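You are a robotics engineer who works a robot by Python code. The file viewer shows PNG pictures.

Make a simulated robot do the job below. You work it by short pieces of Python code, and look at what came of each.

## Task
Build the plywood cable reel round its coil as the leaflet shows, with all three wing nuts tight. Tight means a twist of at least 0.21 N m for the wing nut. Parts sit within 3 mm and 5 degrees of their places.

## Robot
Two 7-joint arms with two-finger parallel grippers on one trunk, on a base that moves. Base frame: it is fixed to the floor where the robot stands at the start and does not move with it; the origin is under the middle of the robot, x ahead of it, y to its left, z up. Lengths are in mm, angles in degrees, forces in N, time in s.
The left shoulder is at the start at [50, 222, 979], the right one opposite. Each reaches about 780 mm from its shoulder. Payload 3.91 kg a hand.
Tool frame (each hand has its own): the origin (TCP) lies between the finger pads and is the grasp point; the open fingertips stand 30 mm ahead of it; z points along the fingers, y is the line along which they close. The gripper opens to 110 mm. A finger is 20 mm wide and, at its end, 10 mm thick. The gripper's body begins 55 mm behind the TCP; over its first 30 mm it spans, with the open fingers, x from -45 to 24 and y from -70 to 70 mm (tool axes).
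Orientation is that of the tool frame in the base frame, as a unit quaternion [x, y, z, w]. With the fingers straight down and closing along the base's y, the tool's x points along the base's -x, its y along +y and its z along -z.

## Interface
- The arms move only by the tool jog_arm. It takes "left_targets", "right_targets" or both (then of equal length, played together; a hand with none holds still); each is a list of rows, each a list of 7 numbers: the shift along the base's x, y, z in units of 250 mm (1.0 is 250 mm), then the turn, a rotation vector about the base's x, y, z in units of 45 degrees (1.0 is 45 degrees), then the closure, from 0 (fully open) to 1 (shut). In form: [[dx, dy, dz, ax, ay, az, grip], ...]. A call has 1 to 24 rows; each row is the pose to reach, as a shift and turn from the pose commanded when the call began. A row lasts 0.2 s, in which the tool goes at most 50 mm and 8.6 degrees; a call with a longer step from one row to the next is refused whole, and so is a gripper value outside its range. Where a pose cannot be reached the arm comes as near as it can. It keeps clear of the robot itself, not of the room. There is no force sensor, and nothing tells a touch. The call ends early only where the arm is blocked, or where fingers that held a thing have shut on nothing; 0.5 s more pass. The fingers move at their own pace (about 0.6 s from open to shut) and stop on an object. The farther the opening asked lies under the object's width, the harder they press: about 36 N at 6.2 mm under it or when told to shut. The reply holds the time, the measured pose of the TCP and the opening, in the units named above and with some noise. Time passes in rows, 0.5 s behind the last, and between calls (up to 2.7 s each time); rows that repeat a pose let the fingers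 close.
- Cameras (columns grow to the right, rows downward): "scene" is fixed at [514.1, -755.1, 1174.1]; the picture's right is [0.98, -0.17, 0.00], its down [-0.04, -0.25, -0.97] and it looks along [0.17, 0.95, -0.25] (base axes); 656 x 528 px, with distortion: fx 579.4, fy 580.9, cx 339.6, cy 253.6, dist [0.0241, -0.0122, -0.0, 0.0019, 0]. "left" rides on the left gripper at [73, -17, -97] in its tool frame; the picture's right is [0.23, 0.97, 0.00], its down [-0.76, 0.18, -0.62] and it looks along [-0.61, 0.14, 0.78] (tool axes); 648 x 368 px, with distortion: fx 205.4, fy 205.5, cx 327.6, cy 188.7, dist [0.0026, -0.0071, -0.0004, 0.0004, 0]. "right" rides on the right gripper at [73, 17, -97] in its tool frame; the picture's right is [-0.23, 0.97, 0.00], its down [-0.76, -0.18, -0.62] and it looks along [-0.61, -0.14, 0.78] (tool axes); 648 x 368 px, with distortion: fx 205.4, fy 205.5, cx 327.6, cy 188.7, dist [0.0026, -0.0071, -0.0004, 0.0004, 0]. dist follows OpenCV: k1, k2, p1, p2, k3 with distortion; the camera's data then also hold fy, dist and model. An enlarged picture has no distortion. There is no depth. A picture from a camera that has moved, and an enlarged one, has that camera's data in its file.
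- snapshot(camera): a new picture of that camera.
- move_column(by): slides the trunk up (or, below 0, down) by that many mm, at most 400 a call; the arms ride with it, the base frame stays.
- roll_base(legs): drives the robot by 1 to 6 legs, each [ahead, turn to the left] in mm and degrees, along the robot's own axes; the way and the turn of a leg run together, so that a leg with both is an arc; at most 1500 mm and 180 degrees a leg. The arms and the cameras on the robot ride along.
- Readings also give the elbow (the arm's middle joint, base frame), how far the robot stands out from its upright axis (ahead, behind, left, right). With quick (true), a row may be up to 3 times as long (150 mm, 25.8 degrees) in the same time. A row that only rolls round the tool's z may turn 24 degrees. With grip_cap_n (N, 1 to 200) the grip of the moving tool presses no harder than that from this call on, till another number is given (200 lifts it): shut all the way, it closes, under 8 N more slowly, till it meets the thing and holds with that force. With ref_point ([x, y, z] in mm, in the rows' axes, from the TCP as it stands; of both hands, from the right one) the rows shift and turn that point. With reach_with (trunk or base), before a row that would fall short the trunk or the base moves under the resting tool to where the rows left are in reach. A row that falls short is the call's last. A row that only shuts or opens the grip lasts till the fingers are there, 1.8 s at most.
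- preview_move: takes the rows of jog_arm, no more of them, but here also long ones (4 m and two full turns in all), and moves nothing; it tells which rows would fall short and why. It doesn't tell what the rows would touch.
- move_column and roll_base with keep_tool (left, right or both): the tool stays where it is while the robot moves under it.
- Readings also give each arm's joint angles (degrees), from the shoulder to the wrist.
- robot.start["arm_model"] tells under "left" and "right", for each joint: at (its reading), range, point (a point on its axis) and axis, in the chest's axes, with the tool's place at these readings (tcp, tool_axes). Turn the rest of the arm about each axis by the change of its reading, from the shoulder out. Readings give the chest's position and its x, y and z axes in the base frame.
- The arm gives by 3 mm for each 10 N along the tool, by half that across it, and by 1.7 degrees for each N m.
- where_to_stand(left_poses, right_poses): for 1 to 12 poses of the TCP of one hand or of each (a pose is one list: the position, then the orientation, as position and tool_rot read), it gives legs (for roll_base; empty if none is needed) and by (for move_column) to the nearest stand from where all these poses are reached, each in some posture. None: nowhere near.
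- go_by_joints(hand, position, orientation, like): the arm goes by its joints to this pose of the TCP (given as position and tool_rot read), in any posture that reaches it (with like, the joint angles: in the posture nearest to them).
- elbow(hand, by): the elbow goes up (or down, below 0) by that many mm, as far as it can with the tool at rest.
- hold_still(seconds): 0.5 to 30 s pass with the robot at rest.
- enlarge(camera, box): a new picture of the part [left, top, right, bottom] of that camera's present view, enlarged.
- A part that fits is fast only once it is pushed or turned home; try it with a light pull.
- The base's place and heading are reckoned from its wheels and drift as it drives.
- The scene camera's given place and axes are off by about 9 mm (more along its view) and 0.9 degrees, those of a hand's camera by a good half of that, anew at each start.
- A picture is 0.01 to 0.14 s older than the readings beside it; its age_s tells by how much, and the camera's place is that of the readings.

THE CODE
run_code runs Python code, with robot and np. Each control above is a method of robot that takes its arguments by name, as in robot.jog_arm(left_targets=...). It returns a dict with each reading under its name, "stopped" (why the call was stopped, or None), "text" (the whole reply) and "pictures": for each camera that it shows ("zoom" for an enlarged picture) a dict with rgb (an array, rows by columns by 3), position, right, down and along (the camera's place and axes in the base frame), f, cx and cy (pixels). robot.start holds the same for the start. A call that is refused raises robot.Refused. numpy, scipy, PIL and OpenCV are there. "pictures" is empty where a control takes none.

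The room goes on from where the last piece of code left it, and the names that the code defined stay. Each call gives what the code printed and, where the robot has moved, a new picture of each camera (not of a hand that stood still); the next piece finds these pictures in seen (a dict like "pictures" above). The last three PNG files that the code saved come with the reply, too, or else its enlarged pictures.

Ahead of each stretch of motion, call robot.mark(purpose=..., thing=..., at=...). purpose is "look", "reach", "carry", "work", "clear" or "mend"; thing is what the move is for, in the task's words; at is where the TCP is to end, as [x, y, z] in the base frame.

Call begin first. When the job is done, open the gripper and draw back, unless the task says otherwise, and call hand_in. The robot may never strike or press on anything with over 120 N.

Request:
begin()

```text
The code runs in /workdir/runs/start0.
time: 0.0
left_position: [309.9, 145.0, 1124.1]
left_tool_rot: [-0.001, 1.0, 0.0, 0.0]
left_width: 110.0
left_joint angles: [141.7, 35.1, -89.2, 93.1, 137.3, -115.2, 69.4]
left_elbow: [205.6, 380.6, 1177.3]
right_position: [334.4, -70.8, 1095.0]
right_tool_rot: [0.0, 1.0, 0.0, 0.0]
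right_width: 109.9
right_joint angles: [126.8, 22.8, -75.8, 89.5, -52.7, 115.2, -100.2]
right_elbow: [272.5, -319.3, 1154.1]
trunk travel left (down, up): [-221.0, 262.0]
robot x, y, heading: [-0.8, -1.7, -0.0]
stands out: [379.0, 293.0, 438.0, 386.0]
chest position: [-0.3, 1.3, 978.4]
chest axes: [[1.0, 0.0, 0.0], [0.0, 1.0, 0.0], [0.0, 0.0, 1.0]]
at 0 s; pictures: scene, right, left
```

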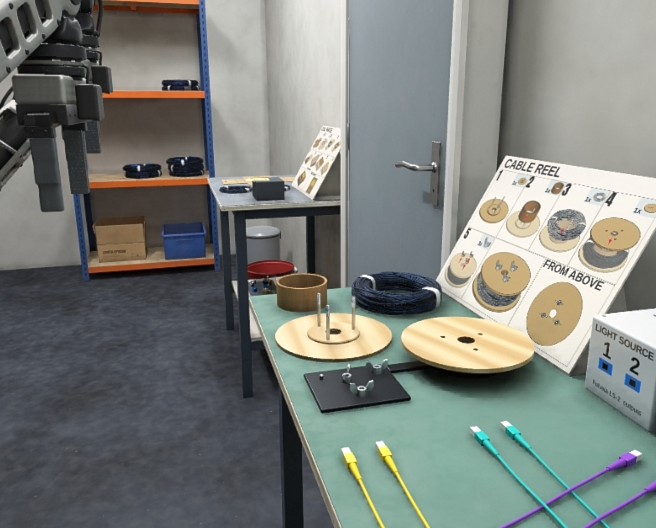

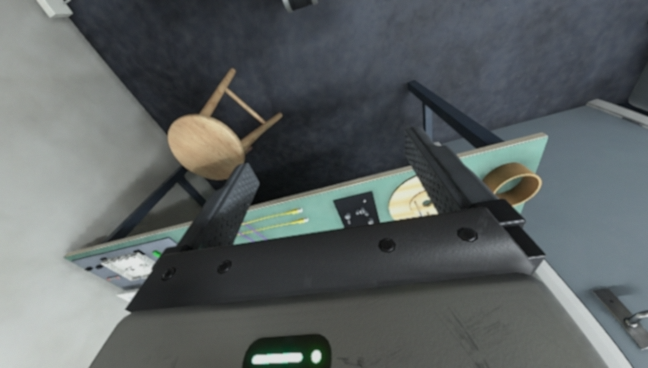

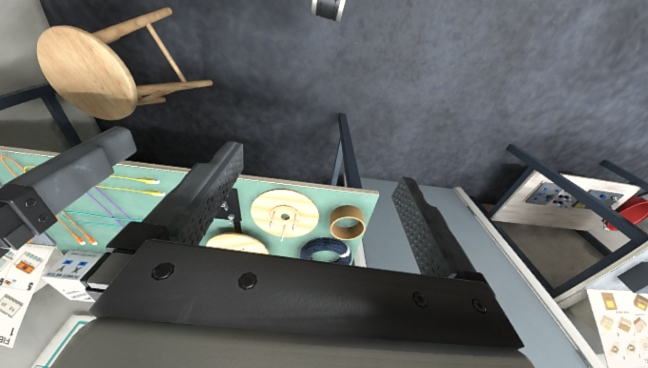

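```python
from PIL import Image
import json
print({k:v for k,v in robot.start.items() if k not in ('pictures','text')})
for c,p in robot.start['pictures'].items():
    print(c,{k:v for k,v in p.items() if k!='rgb'})
def enl(cam,box,name=None):
    r=robot.enlarge(camera=cam,box=box)
    p=r['pictures']['zoom']
    if name: Image.fromarray(p['rgb']).save(name)
    return p
z1=enl('scene',[430,140,656,380],'leaf.png')
print({k:v for k,v in z1.items() if k!='rgb'}, z1['rgb'].shape)
z2=enl('scene',[260,255,450,420],'parts.png')
z3=enl('scene',[380,280,560,400],'parts2.png')
```

```text
{'stopped': None, 'time': 0.0, 'left_position': [309.9, 145.0, 1124.1], 'left_tool_rot': [-0.001, 1.0, 0.0, 0.0], 'left_width': 110.0, 'left_joint angles': [141.7, 35.1, -89.2, 93.1, 137.3, -115.2, 69.4], 'left_elbow': [205.6, 380.6, 1177.3], 'right_position': [334.4, -70.8, 1095.0], 'right_tool_rot': [0.0, 1.0, 0.0, 0.0], 'right_width': 109.9, 'right_joint angles': [126.8, 22.8, -75.8, 89.5, -52.7, 115.2, -100.2], 'right_elbow': [272.5, -319.3, 1154.1], 'trunk travel left (down, up)': [-221.0, 262.0], 'robot x, y, heading': [-0.8, -1.7, -0.0], 'stands out': [379.0, 293.0, 438.0, 386.0], 'chest position': [-0.3, 1.3, 978.4], 'chest axes': [[1.0, 0.0, 0.0], [0.0, 1.0, 0.0], [0.0, 0.0, 1.0]], 'arm_model': {'left': {'at': [141.71, 35.14, -89.21, 93.06, 137.34, -115.17, 69.45], 'range': [[-66.0, 170.0], [-23.0, 147.0], [-147.0, 147.0], [2.0, 144.0], [-164.0, 164.0], [-115.0, 115.0], [-172.0, 172.0]], 'point': [[50.0, 157.8, 0.0], [50.0, 222.2, 0.0], [95.2, 273.6, 57.3], [207.7, 377.2, 200.2], [247.5, 309.7, 252.7], [309.8, 143.8, 336.0], [309.8, 143.8, 281.0]], 'axis': [[0.0, -1.0, 0.0], [-0.7849, 0.0, 0.6196], [-0.5067, -0.5755, -0.6419], [0.7898, -0.0113, -0.6133], [-0.3181, 0.8473, -0.4253], [-0.9362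, -0.3515, 0.0], [0.0, 0.0001, 1.0]], 'slides': [False, False, False, False, False, False, False], 'tcp': [309.8, 143.8, 146.0], 'tool_axes': [[-1.0, -0.0004, 0.0], [-0.0004, 1.0, -0.0001], [0.0, -0.0001, -1.0]]}, 'right': {'at': [126.77, 22.83, -75.84, 89.54, -52.69, 115.16, -100.22], 'range': [[-66.0, 170.0], [-23.0, 147.0], [-147.0, 147.0], [2.0, 144.0], [-164.0, 164.0], [-115.0, 115.0], [-172.0, 172.0]], 'point': [[50.0, -157.8, 0.0], [50.0, -222.2, 0.0], [115.9, -256.9, 49.3], [272.8, -319.8, 172.6], [302.4, -245.7, 222.8], [333.9, -71.3, 306.1], [333.9, -71.3, 251.1]], 'axis': [[0.0, -1.0, 0.0], [0.5986, 0.0, -0.8011], [0.7383, -0.388, 0.5517], [-0.6564, -0.2254, 0.7199], [0.1609, 0.8905, 0.4256], [-0.9841, 0.1777, 0.0002], [-0.0001, 0.0004, -1.0]], 'slides': [False, False, False, False, False, False, False], 'tcp': [333.9, -71.2, 116.1], 'tool_axes': [[-1.0, 0.0003, 0.0001], [0.0003, 1.0, 0.0004], [-0.0001, 0.0004, -1.0]]}}}
scene {'position': array([ 514.1, -755.1, 1174.1]), 'right': array([ 0.9846, -0.1746,  0.    ]), 'down': array([-0.0437, -0.2463, -0.9682]), 'along': array([ 0.169 ,  0.9533, -0.2502]), 'f': 579.4, 'cx': 339.6, 'cy': 253.6, 'fy': 580.9, 'dist': array([ 0.0241, -0.0122, -0.    ,  0.0019,  0.    ]), 'model': 'radial', 'age_s': 0.021}
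right {'position': array([ 262.1,  -54.4, 1190.9]), 'right': array([2.272e-01, 9.739e-01, 3.000e-04]), 'down': array([ 0.7617, -0.1779,  0.623 ]), 'along': array([ 0.6067, -0.1414, -0.7822]), 'f': 205.4, 'cx': 327.6, 'cy': 188.7, 'fy': 205.5, 'dist': array([ 0.0026, -0.0071, -0.0004,  0.0004,  0.    ]), 'model': 'radial', 'age_s': 0.051}
left {'position': array([ 235.7,  126.8, 1221.7]), 'right': array([-2.258e-01,  9.741e-01, -5.000e-04]), 'down': array([0.762 , 0.1769, 0.6229]), 'along': array([ 0.6068,  0.1403, -0.7823]), 'f': 205.4, 'cx': 327.6, 'cy': 188.7, 'fy': 205.5, 'dist': array([ 0.0026, -0.0071, -0.0004,  0.0004,  0.    ]), 'model': 'radial', 'age_s': 0.049}
{'position': array([ 514.1, -755.1, 1174.1]), 'right': array([ 0.9846, -0.1746,  0.    ]), 'down': array([-0.0437, -0.2463, -0.9682]), 'along': array([ 0.169 ,  0.9533, -0.2502]), 'f': 1279.1, 'cx': -98.8, 'cy': 249.6, 'age_s': 0.021} (527, 656, 3)
at 0 s; pictures: leaf.png, parts.png, parts2.png
```

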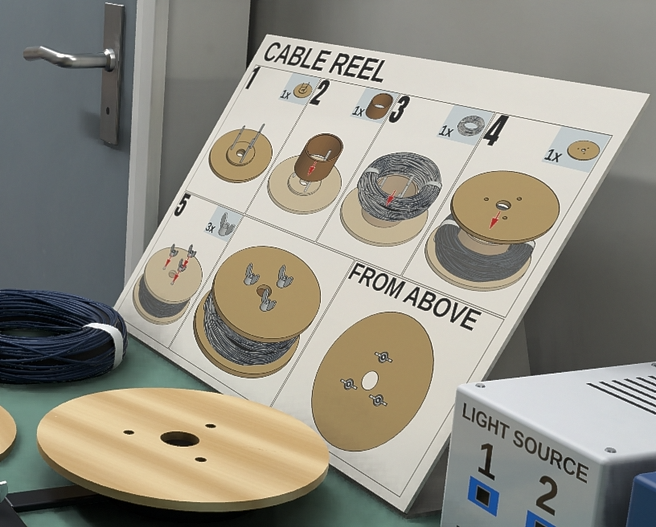

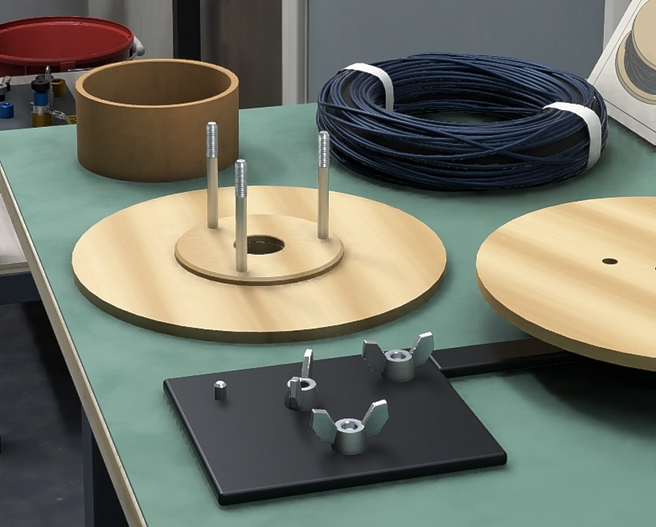

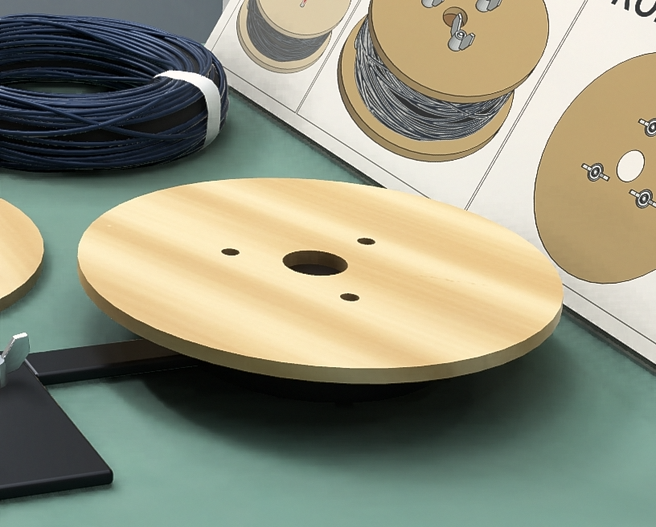

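```python
z=enl('scene',[470,160,590,260],'a.png')
z=enl('scene',[555,175,656,280],'b.png')
z=enl('scene',[440,225,600,355],'c.png')
```

```text
at 0 s; pictures: a.png, b.png, c.png
```

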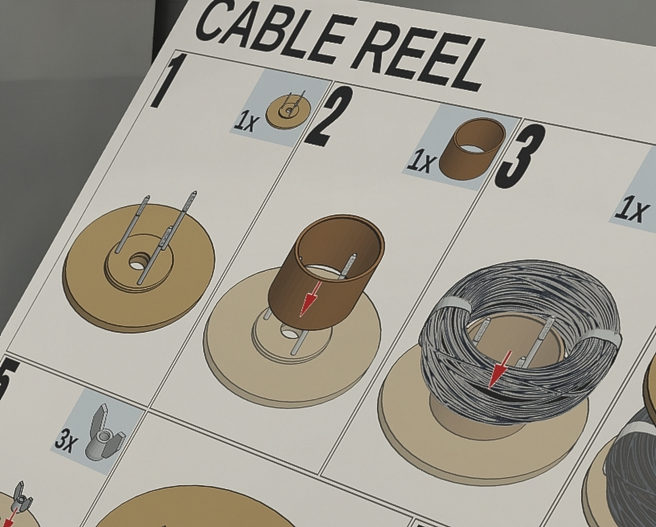

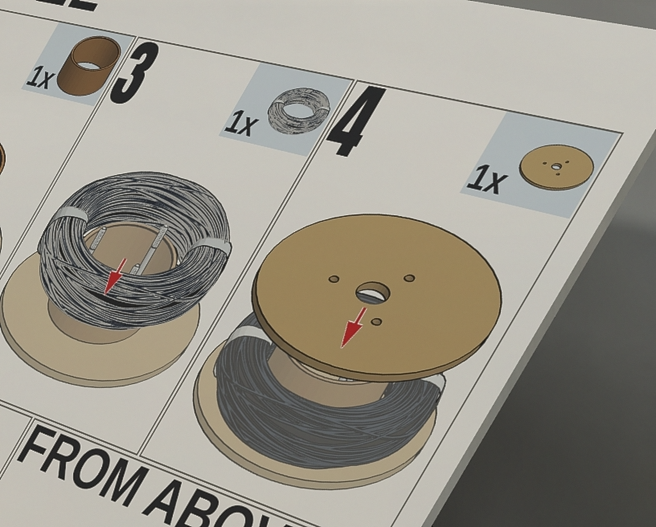

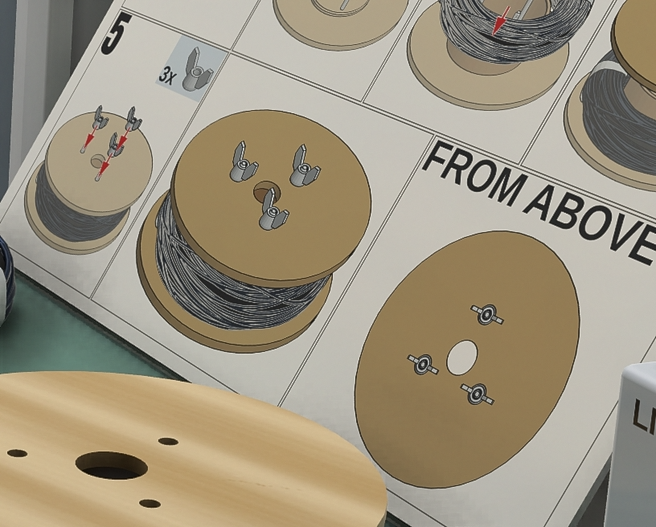

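```python
z=enl('scene',[305,345,415,420],'a.png')
zl=enl('left',[200,165,385,275],'b.png')
zr=enl('right',[325,130,555,240],'c.png')
```

```text
at 0 s; pictures: a.png, b.png, c.png
```

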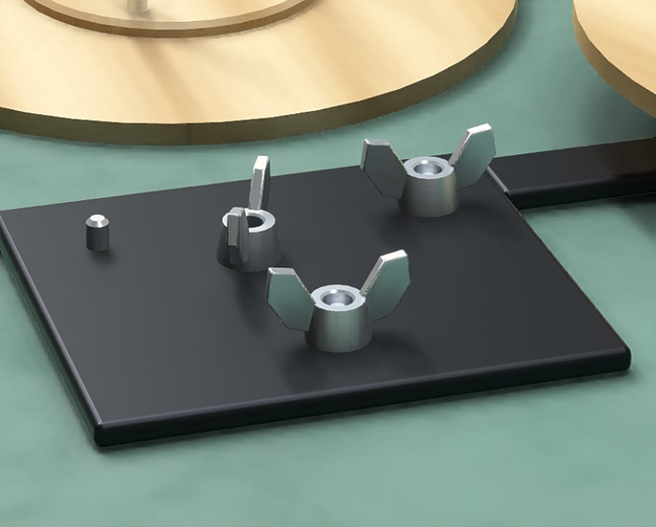

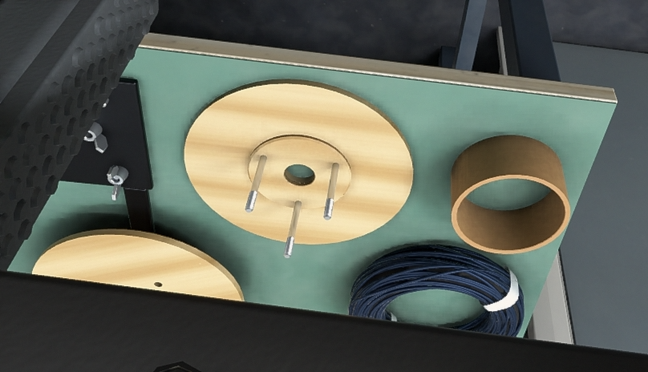

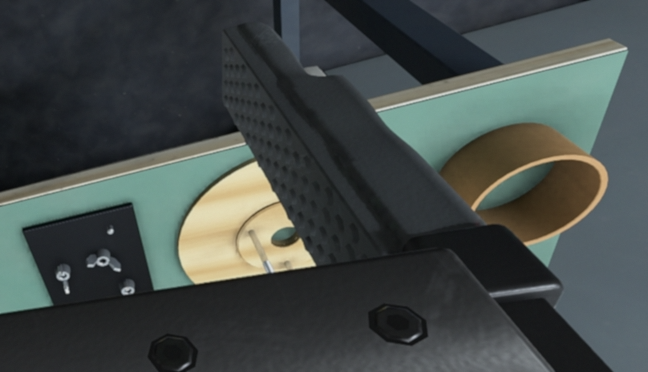

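```python
import cv2
from scipy.spatial.transform import Rotation as Rot
from scipy.optimize import least_squares
np.set_printoptions(precision=2,suppress=True,linewidth=160)
def camR(p):
    M=np.array([p['right'],p['down'],p['along']],float).T
    U,S,Vt=np.linalg.svd(M); return U@Vt
def ray(p,uv):
    uv=np.array(uv,float)
    if p.get('dist') is not None:
        K=np.array([[p['f'],0,p['cx']],[0,p.get('fy',p['f']),p['cy']],[0,0,1]])
        x,y=cv2.undistortPoints(uv.reshape(1,1,2),K,np.array(p['dist'],float)).ravel()
    else:
        x=(uv[0]-p['cx'])/p['f']; y=(uv[1]-p['cy'])/p.get('fy',p['f'])
    d=camR(p)@np.array([x,y,1.]); return np.array(p['position'],float),d/np.linalg.norm(d)
def proj(p,X):
    X=np.atleast_2d(np.array(X,float)); c=(X-p['position'])@camR(p)
    x=c[:,0]/c[:,2]; y=c[:,1]/c[:,2]
    if p.get('dist') is not None:
        k1,k2,p1,p2,k3=p['dist']; r2=x*x+y*y; s=1+k1*r2+k2*r2*r2+k3*r2**3
        x,y=x*s+2*p1*x*y+p2*(r2+2*x*x), y*s+p1*(r2+2*y*y)+2*p2*x*y
    return np.stack([p['f']*x+p['cx'],p.get('fy',p['f'])*y+p['cy']],1)
def onz(p,uv,z):
    o,d=ray(p,uv); return o+d*(z-o[2])/d[2]
def tri(obs):
    A=np.zeros((3,3));b=np.zeros(3);rs=[]
    for p,uv in obs:
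        o,d=ray(p,uv); P=np.eye(3)-np.outer(d,d); A+=P;b+=P@o; rs.append((o,P))
    X=np.linalg.solve(A,b); return X,np.array([np.linalg.norm(P@(X-o)) for o,P in rs])
# rough
for n,a,b in [('stud near',(241,161),(249,210)),('stud far',(212,124),(328,217)),('stud right',(323,133),(287,255)),('hole',(259,244),(299,174)),('drum top',(157,82),(511,214))]:
    print(n,tri([(z2,a),(zl,b)]))
print('drum',tri([(z2,(157,82)),(zl,(511,214)),(zr,(539,199))]))
print('flange hole',tri([(z3,(230,252)),(zl,(158,284))]))
print('nut',tri([(z,(428,167)),(zl,(116,180)),(zr,(128,291))]))
print('pin',tri([(z,(97,219)),(zr,(111,232))]))
sA=enl('scene',[268,275,398,375],'a.png')
sB=enl('scene',[262,255,372,335],'b.png')
sC=enl('scene',[342,250,452,335],'c.png')
```

```text
stud near (array([646.13,  75.61, 879.31]), array([5.05, 5.05]))
stud far (array([640.34, 133.01, 879.5 ]), array([5.18, 5.18]))
stud right (array([692.16, 107.63, 880.  ]), array([4.91, 4.91]))
hole (array([659.65, 104.5 , 824.28]), array([5.01, 5.01]))
drum top (array([627.71, 271.69, 860.27]), array([5.21, 5.21]))
drum (array([624.98, 273.91, 857.29]), array([1.87, 9.26, 7.98]))
flange hole (array([803.21,  -2.09, 848.3 ]), array([4.63, 4.63]))
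nut (array([693.99, -37.33, 824.73]), array([1.71, 8.94, 7.52]))
pin (array([614.02, -42.04, 817.41]), array([1.83, 1.83]))
at 0 s; pictures: a.png, b.png, c.png
```

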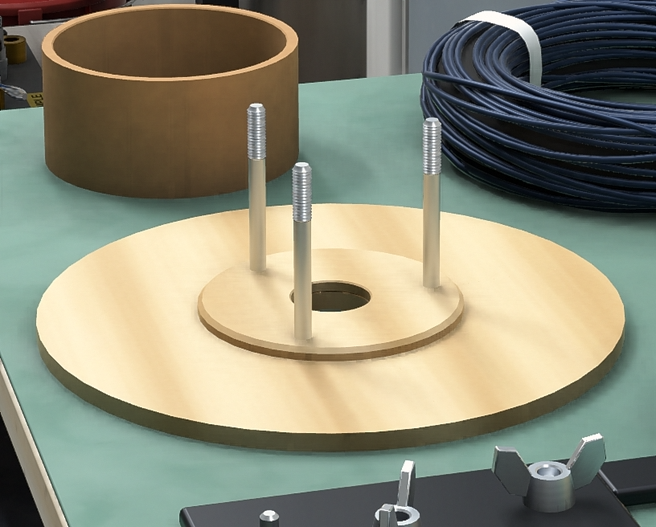

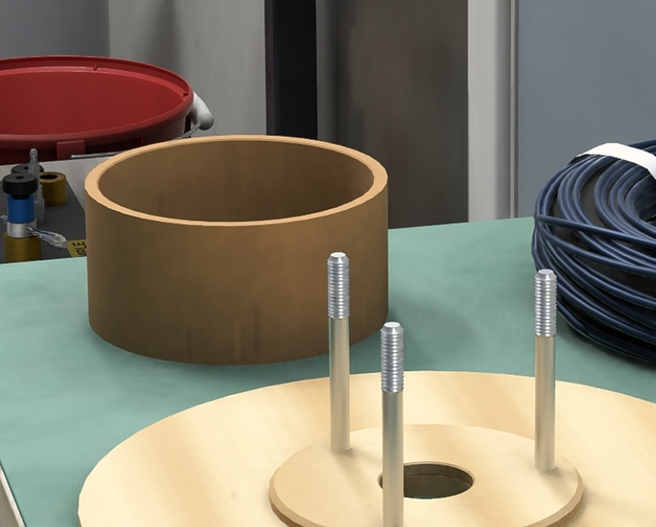

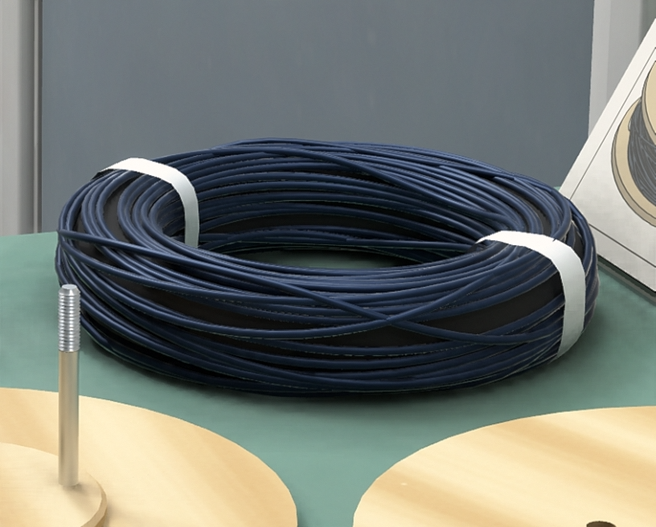

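```python
def fitc(P):
    P=np.array(P)[:,:2]; A=np.c_[2*P,np.ones(len(P))]; s=np.linalg.lstsq(A,(P**2).sum(1),rcond=None)[0]
    c=s[:2]; r=np.sqrt(s[2]+c@c); return c,r,np.std(np.linalg.norm(P-c,axis=1))
def zat(p,uv,xy):
    o,d=ray(p,uv); t=((np.array(xy[:2])-o[:2])@d[:2])/(d[:2]@d[:2]); return (o+t*d)[2]
tops=[onz(sA,u,879.5) for u in [(303,165),(256,105),(431,120)]]
print(tops, [np.linalg.norm(tops[i]-tops[i-1]) for i in range(3)],np.mean(tops,0))
print('stud bases',[zat(sA,u,t) for u,t in zip([(303,337),(258,268),(431,285)],tops)])
print('thread ends',[zat(sA,u,t) for u,t in zip([(303,219),(257,157),(431,172)],tops)])
for zz in (818,820,822,824):
    print(zz,'flange top',fitc([onz(sA,u,zz) for u in [(36,322),(625,315),(330,433),(330,204),(100,391),(560,385),(120,235),(540,233)]]))
print('boss',fitc([onz(sA,u,824) for u in [(202,298),(459,295),(330,348),(330,249)]]))
print('drum out',fitc([onz(sB,u,860) for u in [(84,184),(388,176),(236,225),(236,135)]]))
print('drum in',fitc([onz(sB,u,860) for u in [(98,184),(374,176),(236,221),(236,139)]]))
q=onz(sB,(236,225),860); print('drum bottom',zat(sB,(238,364),q))
q=onz(sA,(330,433),820); print('flange bottom',zat(sA,(330,451),q))
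print('top flange',fitc([onz(z3,u,848.3) for u in [(78,258),(564,285),(340,369),(290,178),(150,329),(480,351),(450,203),(150,197)]]))
H=[onz(z3,u,848.3) for u in [(230,252),(366,241),(349.5,297)]]
print(H,[np.linalg.norm(H[i]-H[i-1]) for i in range(3)],np.mean(H,0))
q=onz(z3,(340,369),848.3); print('top flange bottom',zat(z3,(340,384),q))
for u in [(428,167),(338,297),(248,219)]: print('nut',onz(z,u,826))
print('coil', [onz(sC,u,832) for u in [(55,265),(599,265),(327,265)]])
print('coil l', [onz(zl,u,832) for u in [(349,305),(523,315),(437,245)]])
print('table corner',tri([(zl,(617,100)),(zr,(627,49))]))
```

```text
[array([641.44,  63.41, 879.5 ]), array([635.54, 122.07, 879.5 ]), array([687.43,  97.79, 879.5 ])] [np.float64(57.4251494374831), np.float64(58.95712327351414), np.float64(57.28878603828124)] [654.8   94.42 879.5 ]
stud bases [np.float64(824.2078514191588), np.float64(824.1598671854215), np.float64(824.2658096551227)]
thread ends [np.float64(862.3268927740057), np.float64(862.0211006244263), np.float64(862.2707317758116)]
818 flange top (array([655.67, 101.51]), np.float64(93.94922047402022), np.float64(1.1521245019789463))
820 flange top (array([654.88,  96.7 ]), np.float64(93.42156408270658), np.float64(1.14565371005561))
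822 flange top (array([654.08,  91.89]), np.float64(92.89390769139128), np.float64(1.1391829181322803))
824 flange top (array([653.29,  87.08]), np.float64(92.36625130007681), np.float64(1.1327121262089312))
boss (array([654.88,  94.56]), np.float64(40.726728310549255), np.float64(0.24178366810594676))
drum out (array([623.18, 259.12]), np.float64(46.81763866632316), np.float64(0.1293699947205931))
drum in (array([623.12, 258.79]), np.float64(42.577211075959944), np.float64(0.18372004820963048))
drum bottom 816.5506823731298
flange bottom 814.437722913328
top flange (array([826.43, -27.73]), np.float64(92.6236182430043), np.float64(2.0194287120694256))
[array([797.32, -11.38, 848.3 ]), array([854.78, -10.07, 848.3 ]), array([826.51, -60.66, 848.3 ])] [np.float64(57.27165555426909), np.float64(57.468449308045685), np.float64(57.95113004328901)] [826.2  -27.37 848.3 ]
top flange bottom 842.6583690160662
nut [691.96 -43.52 826.  ]
nut [ 658.29 -101.59  826.  ]
nut [646.29 -62.28 826.  ]
coil [array([715.57, 257.14, 832.  ]), array([883.48, 227.36, 832.  ]), array([799.53, 242.25, 832.  ])]
coil l [array([829.91, 170.95, 832.  ]), array([807.99, 339.99, 832.  ]), array([721.29, 233.72, 832.  ])]
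table corner (array([532.25, 331.63, 814.92]), array([6.44, 6.44]))
at 0 s; pictures: none, as the robot has not moved
```

```python
P0=robot.start['pictures']; L=P0['left']; Rr=P0['right']; S=P0['scene']
for n,u in [('stool leg',(170,12)),('stool leg',(212,83)),('wheel',(327,20)),('table leg',(342,114))]: print(n,onz(L,u,0))
for n,u in [('stool leg',(233,70)),('stool leg',(282,115)),('wheel',(300,10)),('table leg',(410,83))]: print(n,onz(Rr,u,0))
print('seat',tri([(L,(85,72)),(Rr,(205,146))]))
for u in [(250,297),(283,385),(338,527)]: print('edge',onz(S,u,814))
for u in [(150,163),(250,177),(378,192)]: print('edge',onz(L,u,814))
for u in [(436,286),(570,374)]: print('leaflet foot',onz(S,u,814))
for u in [(585,388),(655,432)]: print('light src',onz(S,u,814))
def qdown(yaw):  # yaw about base z, from the standard down pose
    return (Rot.from_euler('z',yaw,degrees=True)*Rot.from_quat([0,1,0,0]))
def pose(p,yaw): return list(map(float,p))+list(qdown(yaw).as_quat())
r=robot.where_to_stand(left_poses=[pose([625,265,860],0),pose([730,250,855],90),pose([657,100,950],0),pose([795,340,850],90)],right_poses=[pose([785,-25,870],90),pose([657,100,900],0),pose([660,-100,850],0),pose([795,160,850],90)])
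print(r['text'])
a=enl('left',[200,0,460,140],'a.png'); b=enl('right',[180,0,440,140],'b.png'); c=enl('scene',[0,0,260,220],'c.png')
```

```text
stool leg [ 347.36 -583.05    0.  ]
stool leg [ 614.63 -426.95    0.  ]
wheel [218.43 119.12   0.  ]
table leg [616.36 301.5    0.  ]
stool leg [ 326.64 -562.73    0.  ]
stool leg [ 597.57 -402.32    0.  ]
wheel [ 183.74 -160.33    0.  ]
table leg [593.1  313.32   0.  ]
seat (array([ 481.67, -523.94,  566.84]), array([5.28, 5.28]))
edge [529.13 318.98 814.  ]
edge [562.44 -52.7  814.  ]
edge [ 588.52 -326.05  814.  ]
edge [ 571.12 -217.83  814.  ]
edge [559.27   8.18 814.  ]
edge [533.26 328.47 814.  ]
leaflet foot [905.02 323.17 814.  ]
leaflet foot [953.67 -87.58 814.  ]
light src [ 950.49 -127.97  814.  ]
light src [ 967.57 -236.59  814.  ]
legs: [[0.0, 26.6], [335.4, 0.0], [0.0, -26.6]]
by: 100.0
at 0 s; pictures: scene, a.png, b.png, c.png
```

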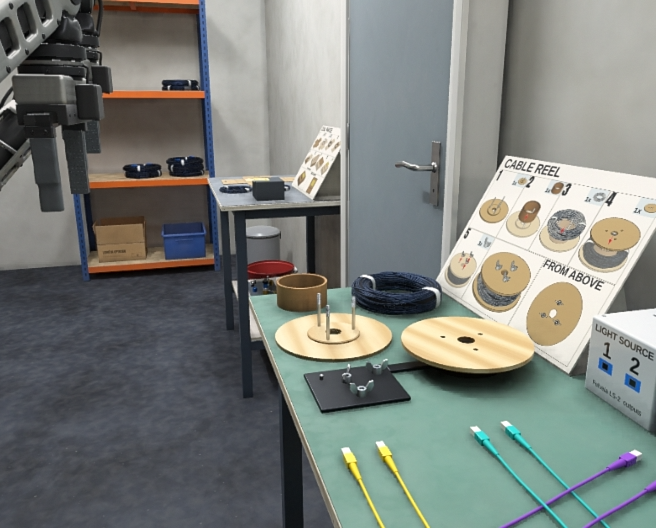

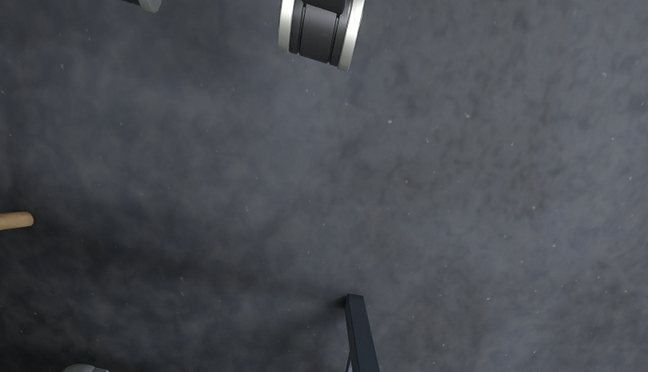

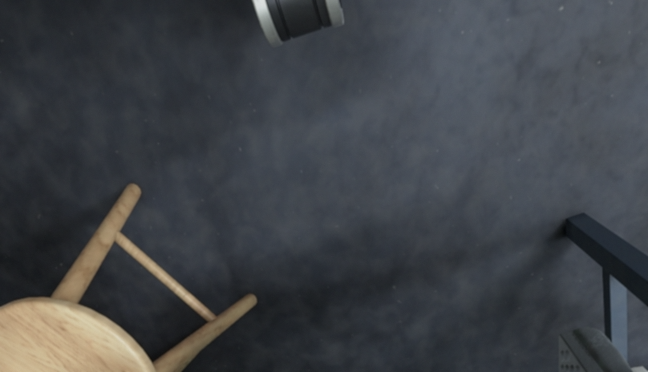

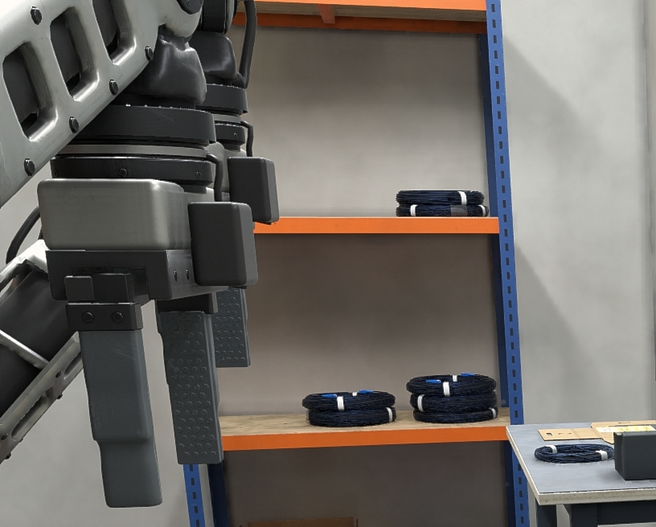

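```python
AM=robot.start['arm_model']
def fk(h,q,pts=False):
    m=AM[h]; R=np.eye(3); t=np.zeros(3); out=[]
    for i in range(7):
        a=np.array(m['axis'][i]); a=a/np.linalg.norm(a); p=np.array(m['point'][i])
        out.append(R@p+t)
        Ri=cv2.Rodrigues(a*np.radians(q[i]-m['at'][i]))[0]
        t=t+R@(p-Ri@p); R=R@Ri
    P=R@np.array(m['tcp'])+t; T=R@np.array(m['tool_axes']).T
    return (P,T,out) if pts else (P,T)
def ik(h,P,T,stand,q0=None,w=0.02):
    Rc=Rot.from_euler('z',stand[3],degrees=True).as_matrix()
    Pc=Rc.T@(np.array(P)-np.array(stand[:3])); Tc=Rc.T@T
    rg=np.array(AM[h]['range']); q0=np.array(AM[h]['at']) if q0 is None else np.array(q0)
    q0=np.clip(q0,rg[:,0]+1,rg[:,1]-1)
    def f(q):
        p,t=fk(h,q); return np.r_[p-Pc,200*Rot.from_matrix(t@Tc.T).as_rotvec(),w*(q-q0)]
    s=least_squares(f,q0,bounds=(rg[:,0],rg[:,1]))
    el=Rc@fk(h,s.x,True)[2][3]+np.array(stand[:3])
    return s.x,np.linalg.norm(s.fun[:6]),el
for h in ('left','right'):
    p=np.array(AM[h]['point']); print(h,np.linalg.norm(p[3]-p[1]),np.linalg.norm(p[5]-p[3]),np.linalg.norm(p[5]-AM[h]['tcp']))
np.set_printoptions(precision=1)
stand=[300,75,1080,5]
for h,P,y in [('left',[625,265,860],0),('left',[657,100,950],0),('left',[657,100,860],0),('left',[795,340,850],90),('left',[795,340,850],-90),('left',[795,340,950],-90),('left',[730,250,855],90),('left',[730,250,855],-90),('left',[657,190,850],-90),
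              ('right',[795,160,850],90),('right',[795,160,950],90),('right',[657,10,850],90),('right',[826,-70,870],0),('right',[657,55,900],0),('right',[657,100,900],0),('right',[660,-100,850],0)]:
    print(h,P,y,*ik(h,P,qdown(y).as_matrix(),stand))
```

```text
left 298.28565168308046 288.6894698460614 190.0
right 298.2555280292387 288.6307502675347 190.00002631578766
left [625, 265, 860] 0 [ 104.7   47.  -113.   126.7   90.9  -74.4   72.6] 0.014273356257951083 [ 522.9  523.7 1127.4]
left [657, 100, 950] 0 [ 113.9   13.9 -103.3  105.1  110.9  -77.7   81.2] 0.00805023044462322 [ 595.2  376.6 1194.6]
left [657, 100, 860] 0 [ 103.1   12.3 -109.1  106.    98.4  -71.1   85.1] 0.011602040843329086 [ 614.   370.8 1140.3]
left [795, 340, 850] 90 [ 103.6   36.3 -119.4   82.1  104.5  -71.   125.6] 0.01499724672805717 [ 561.   483.5 1129.2]
left [795, 340, 850] -90 [  98.1   38.3 -110.4   82.1   98.6  -75.8  -53.4] 0.020570524531379294 [ 558.5  491.  1107.7]
left [795, 340, 950] -90 [ 106.5   38.9 -104.3   81.4  103.2  -88.2  -54.3] 0.019734376852332425 [ 549.8  492.3 1144.4]
left [730, 250, 855] 90 [ 105.8   32.9 -117.3  100.7  100.2  -69.7  147.8] 0.021132793293643558 [ 568.8  469.1 1141.8]
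left [730, 250, 855] -90 [ 100.3   34.9 -110.   100.8   95.9  -74.8  -31.4] 0.016384652750261616 [ 567.8  477.2 1118.7]
left [657, 190, 850] -90 [ 100.8   30.  -109.9  115.3   92.5  -73.   -11.7] 0.014496210387865844 [ 581.5  455.9 1123.4]
right [795, 160, 850] 90 [ 100.8    3.  -113.2   84.2  -90.    65.9 -172. ] 67.8936346040278 [ 662.1 -113.6 1128.2]
right [795, 160, 950] 90 [ 100.9    6.4  -94.3   84.2  -90.    84.9 -172. ] 76.1879163379762 [ 662.1 -130.  1134.9]
right [657, 10, 850] 90 [ 107.4   29.6 -117.2  122.8  -90.    67.4 -172. ] 16.73141439217638 [ 637.7 -250.4 1151.3]
right [826, -70, 870] 0 [  94.2   36.6 -100.1   83.7  -85.8   82.8 -128.5] 0.006939266164951331 [ 632.5 -281.3 1094.6]
right [657, 55, 900] 0 [ 97.9  26.4 -96.3 114.9 -84.7  84.6 -87.2] 0.010240453060480622 [ 651.2 -232.5 1115.5]
right [657, 100, 900] 0 [ 98.3  17.5 -96.6 108.1 -83.7  83.7 -85.2] 0.009412679584872852 [ 661.3 -187.1 1119.6]
right [660, -100, 850] 0 [  93.2   58.1 -102.4  127.2  -94.5   81.3 -105.8] 0.014690013736202436 [ 563.5 -368.2 1085.4]
at 0 s; pictures: none, as the robot has not moved
```

```python
np.set_printoptions(precision=2)
import time
for i in range(4):
    t=time.time(); r=robot.snapshot(camera='left'); p=r['pictures']['left']
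    print(round(time.time()-t,2),r.get('time'),r.get('left_position'),r.get('left_tool_rot'),p['position'],p['along'].tolist())
print(r['text'])
r=robot.preview_move(left_targets=[[0,0,-0.1,0,0,0,0]]); print(r)
a=enl('left',[140,120,500,300],'a.png'); b=enl('right',[170,110,530,290],'b.png')
```

```text
0.68 None None None [ 235.7  126.8 1221.7] [0.6068, 0.1403, -0.7823]
0.39 None None None [ 235.7  126.8 1221.7] [0.6068, 0.1403, -0.7823]
0.41 None None None [ 235.7  126.8 1221.7] [0.6068, 0.1403, -0.7823]
0.36 None None None [ 235.7  126.8 1221.7] [0.6068, 0.1403, -0.7823]
taken
{'stopped': None, 'text': 'every row is in reach', 'every row is in reach': '', 'pictures': {}}
at 0 s; pictures: scene, a.png, b.png
```

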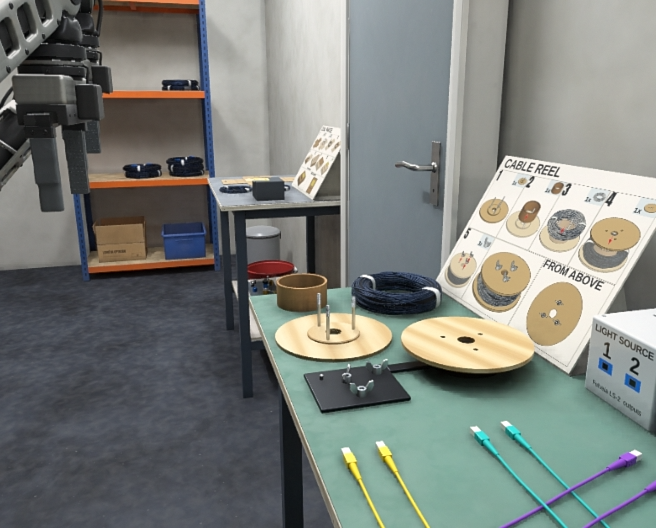

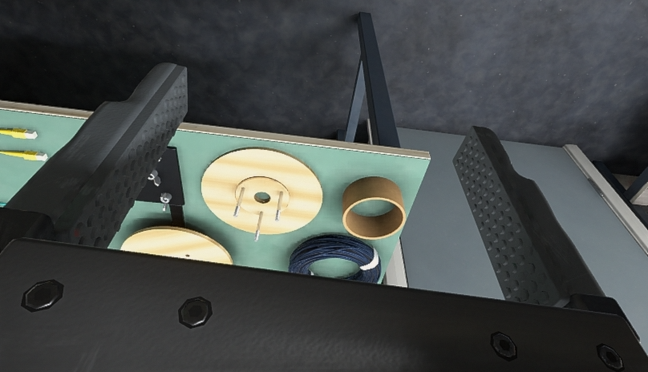

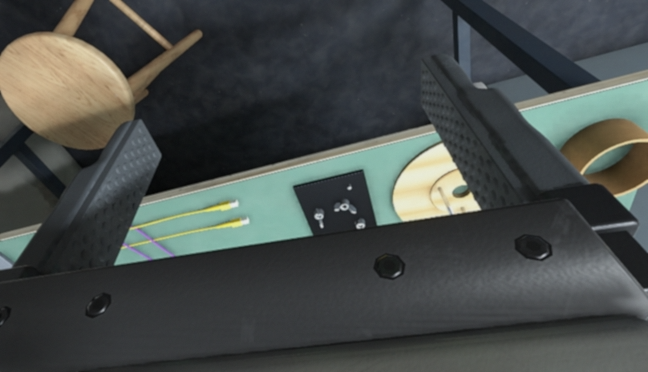

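```python
LOG=[]
def keep(r):
    global last
    last=r; LOG.append({k:v for k,v in r.items() if k not in ('pictures',)})
    return r
def show(r):
    print('t',r['time'],'stopped',r['stopped'])
    for h in ('left','right'):
        if h+'_position' in r:
            R=Rot.from_quat(r[h+'_tool_rot'])*Rot.from_quat([0,1,0,0]).inv()
            print(' ',h,r[h+'_position'],'yaw,tilts',R.as_euler('zyx',degrees=True),'w',r[h+'_width'],'q',r[h+'_joint angles'])
robot.mark(purpose='reach',thing='drum and the other reel parts on the table',at=[592,252,1124])
r=keep(robot.roll_base(legs=[[150,28],[158,-23]])); print(r['text'])
if not r['stopped']:
    r=keep(robot.move_column(by=90,keep_tool='both')); print(r['text'])
```

```text
time: 3.2
left_position: [582.9, 258.5, 1125.3]
left_tool_rot: [-0.052, 0.999, 0.0, 0.0]
left_width: 110.0
left_joint angles: [141.6, 35.1, -89.1, 93.0, 137.3, -115.2, 69.5]
left_elbow: [458.1, 479.0, 1179.0]
right_position: [628.8, 46.4, 1095.5]
right_tool_rot: [-0.052, 0.999, -0.001, 0.0]
right_width: 109.9
right_joint angles: [126.7, 22.9, -75.8, 89.7, -52.7, 115.2, -100.2]
right_elbow: [593.2, -206.8, 1149.6]
trunk travel left (down, up): [-221.0, 262.0]
robot x, y, heading: [291.4, 87.3, 6.3]
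stands out: [379.0, 293.0, 438.0, 386.0]
chest position: [288.6, 82.8, 979.2]
chest axes: [[0.9946, 0.1042, -0.0001], [-0.1042, 0.9946, 0.0], [0.0001, 0.0, 1.0]]
time: 5.0
left_position: [583.4, 258.4, 1124.9]
left_tool_rot: [-0.052, 0.999, 0.0, 0.0]
left_width: 110.0
left_joint angles: [135.4, 41.6, -92.4, 110.6, 132.2, -103.1, 73.4]
left_elbow: [463.3, 510.1, 1236.1]
right_position: [630.0, 46.1, 1092.8]
right_tool_rot: [-0.052, 0.999, -0.001, 0.0]
right_width: 109.9
right_joint angles: [118.5, 28.0, -79.8, 105.5, -58.5, 104.4, -96.1]
right_elbow: [613.4, -229.1, 1204.0]
trunk travel left (down, up): [-311.0, 172.0]
robot x, y, heading: [288.4, 84.0, 6.1]
stands out: [379.0, 293.0, 464.0, 405.0]
chest position: [289.9, 83.3, 1068.6]
chest axes: [[0.9946, 0.1037, 0.0001], [-0.1037, 0.9946, 0.0], [-0.0001, -0.0001, 1.0]]
at 5 s; pictures: scene, right, left
```

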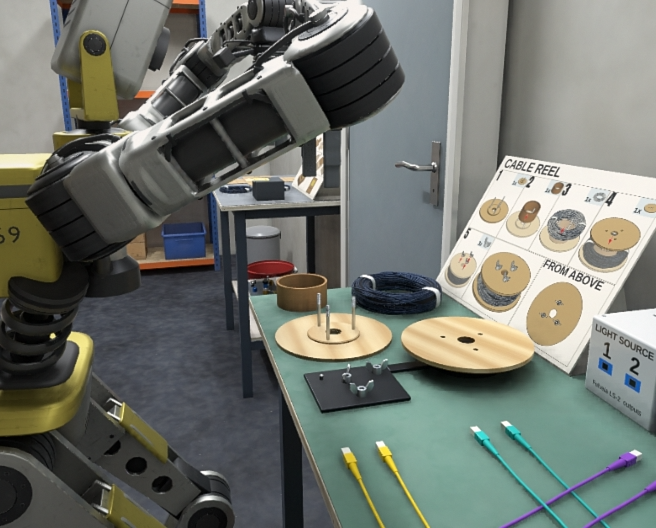

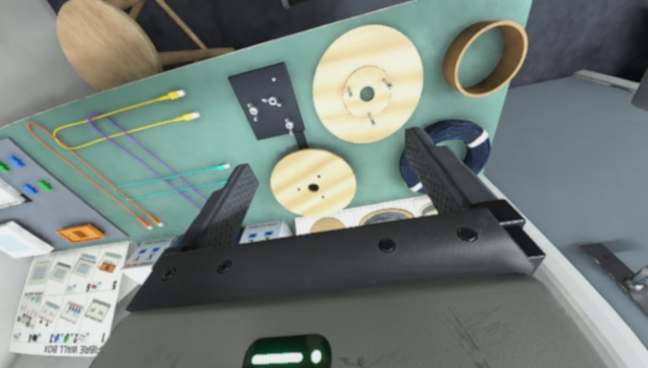

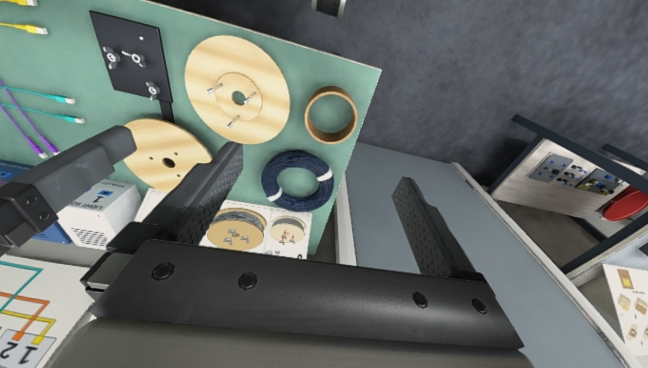

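```python
IM={}
def grab(name,cam,box,save=None):
    p=enl(cam,box,save); p['cam']=cam; p['pose']=len(LOG)-1; p['name']=name; IM[name]=p; return p
for n,p in [('s_reel',sA),('s_drum',sB),('s_coil',sC),('s_top',z3),('s_nuts',z)]:
    p['cam']='scene'; p['pose']=-1; p['name']=n; IM[n]=p
grab('l1_reel','left',[170,30,300,150],'a.png')
grab('l1_drum','left',[290,80,370,150])
grab('l1_coil','left',[250,143,345,218],'b.png')
grab('l1_boss','left',[200,65,275,135])
grab('l1_nuts','left',[80,5,180,110])
grab('l1_top','left',[115,112,220,197])
grab('r1_reel','right',[305,18,430,150])
grab('r1_boss','right',[335,60,402,132])
grab('r1_drum','right',[438,14,535,102])
grab('r1_coil','right',[395,112,497,200])
grab('r1_nuts','right',[222,58,310,145])
grab('r1_top','right',[265,143,362,222],'c.png')
print({k:v for k,v in IM['l1_reel'].items() if k!='rgb'})
print({k:v for k,v in seen['left'].items() if k!='rgb'})
```

```text
{'position': array([ 512. ,  232.6, 1222.2]), 'right': array([-0.33,  0.94,  0.  ]), 'down': array([0.74, 0.26, 0.62]), 'along': array([ 0.59,  0.2 , -0.78]), 'f': 631.6, 'cx': 610.6, 'cy': 490.8, 'age_s': 0.052, 'cam': 'left', 'pose': 1, 'name': 'l1_reel'}
{'position': array([ 512. ,  232.6, 1222.2]), 'right': array([-0.33,  0.94,  0.  ]), 'down': array([0.74, 0.26, 0.62]), 'along': array([ 0.59,  0.2 , -0.78]), 'f': 205.4, 'cx': 327.6, 'cy': 188.7, 'fy': 205.5, 'dist': array([ 0.  , -0.01, -0.  ,  0.  ,  0.  ]), 'model': 'radial', 'age_s': 0.052}
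at 5 s; pictures: a.png, b.png, c.png
```

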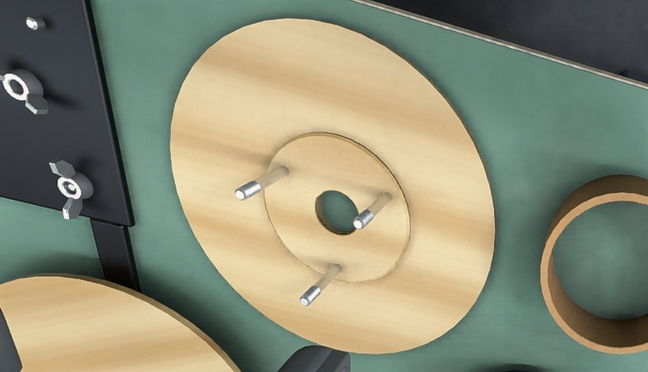

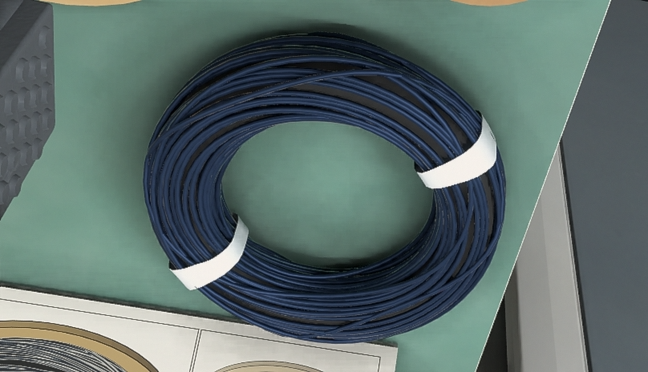

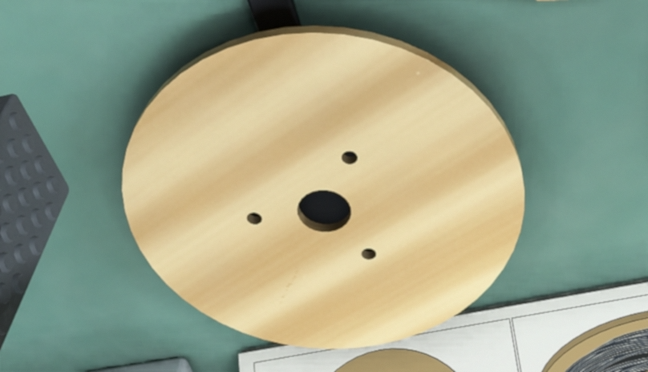

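```python
def crop(p,box,s=3,grid=True):
    x0,y0,x1,y1=box
    im=cv2.resize(p['rgb'][y0:y1,x0:x1],None,fx=s,fy=s,interpolation=cv2.INTER_CUBIC)
    return im
def gam(im,g=0.6): return (255*(im/255.)**g).astype(np.uint8)
a=grab('lf_a','left',[185,125,293,186]); b=grab('lf_b','left',[355,160,463,221])
c=grab('rf_a','right',[190,148,298,209]); d=grab('rf_b','right',[365,112,473,173])
Image.fromarray(gam(np.vstack([a['rgb'],b['rgb']]))).save('a.png'); Image.fromarray(gam(np.vstack([c['rgb'],d['rgb']]))).save('b.png')
print(a['rgb'].shape)
def toolpose(r,h): return np.array(r[h+'_position']),Rot.from_quat(r[h+'_tool_rot']).as_matrix()
for p,h,s in [(a,'left',-1),(b,'left',1),(c,'right',-1),(d,'right',1)]:
    P,T=toolpose(last,h); print(p['name'],proj(p,[P+T@np.array([x,s*55,30]) for x in (10,-10)]).tolist())
```

```text
(372, 648, 3)
lf_a [[389.93832527223657, 40.75402191680314], [390.1013911833039, 198.74027035118937]]
lf_b [[306.39547195945914, 29.198874949056773], [235.9251303597493, 157.07891261179884]]
rf_a [[364.6973999553178, 94.16610683396601], [434.1243244180667, 222.30866671039516]]
rf_b [[252.33826979771237, 111.33788334525872], [250.96486438111577, 269.9619162453348]]
at 5 s; pictures: a.png, b.png
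```

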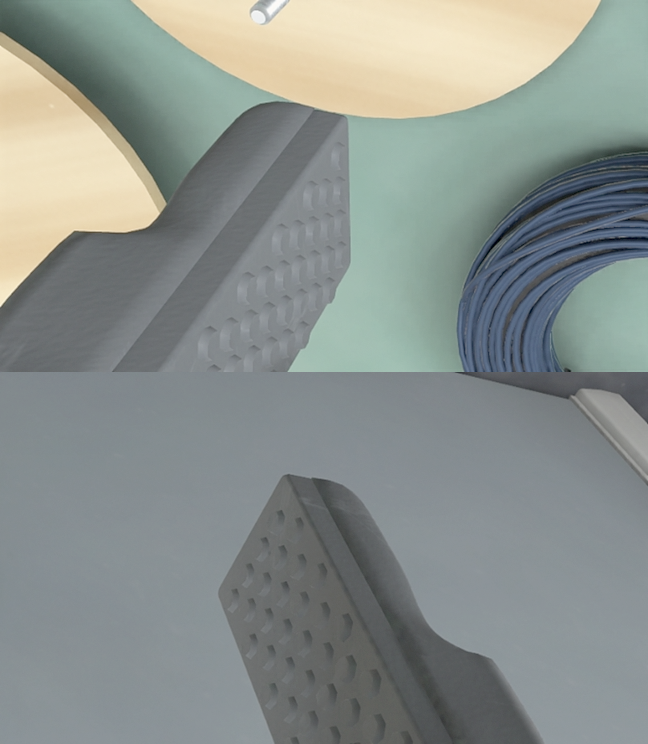

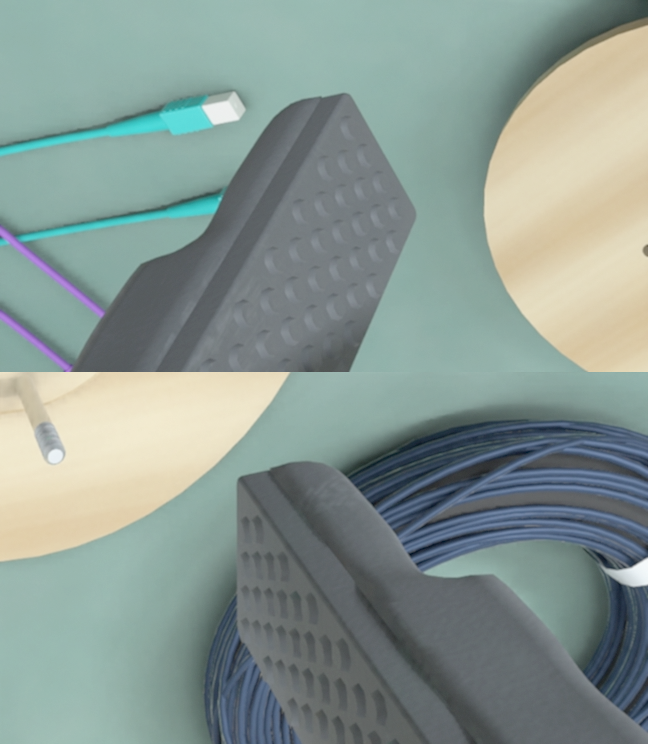

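```python
def sheet(names,fn,g=1.0,cols=1):
    ims=[gam(IM[n]['rgb'],g) if isinstance(n,str) else n for n in names]
    h=max(i.shape[0] for i in ims); w=max(i.shape[1] for i in ims)
    ims=[np.pad(i,((0,h-i.shape[0]),(0,w-i.shape[1]),(0,0))) for i in ims]
    while len(ims)%cols: ims.append(np.zeros_like(ims[0]))
    Image.fromarray(np.vstack([np.hstack(ims[i:i+cols]) for i in range(0,len(ims),cols)])).save(fn)
sheet(['l1_boss','l1_drum'],'a.png'); sheet(['l1_nuts','l1_top'],'b.png'); sheet(['r1_boss','r1_nuts'],'c.png')
```

```text
at 5 s; pictures: a.png, b.png, c.png
```

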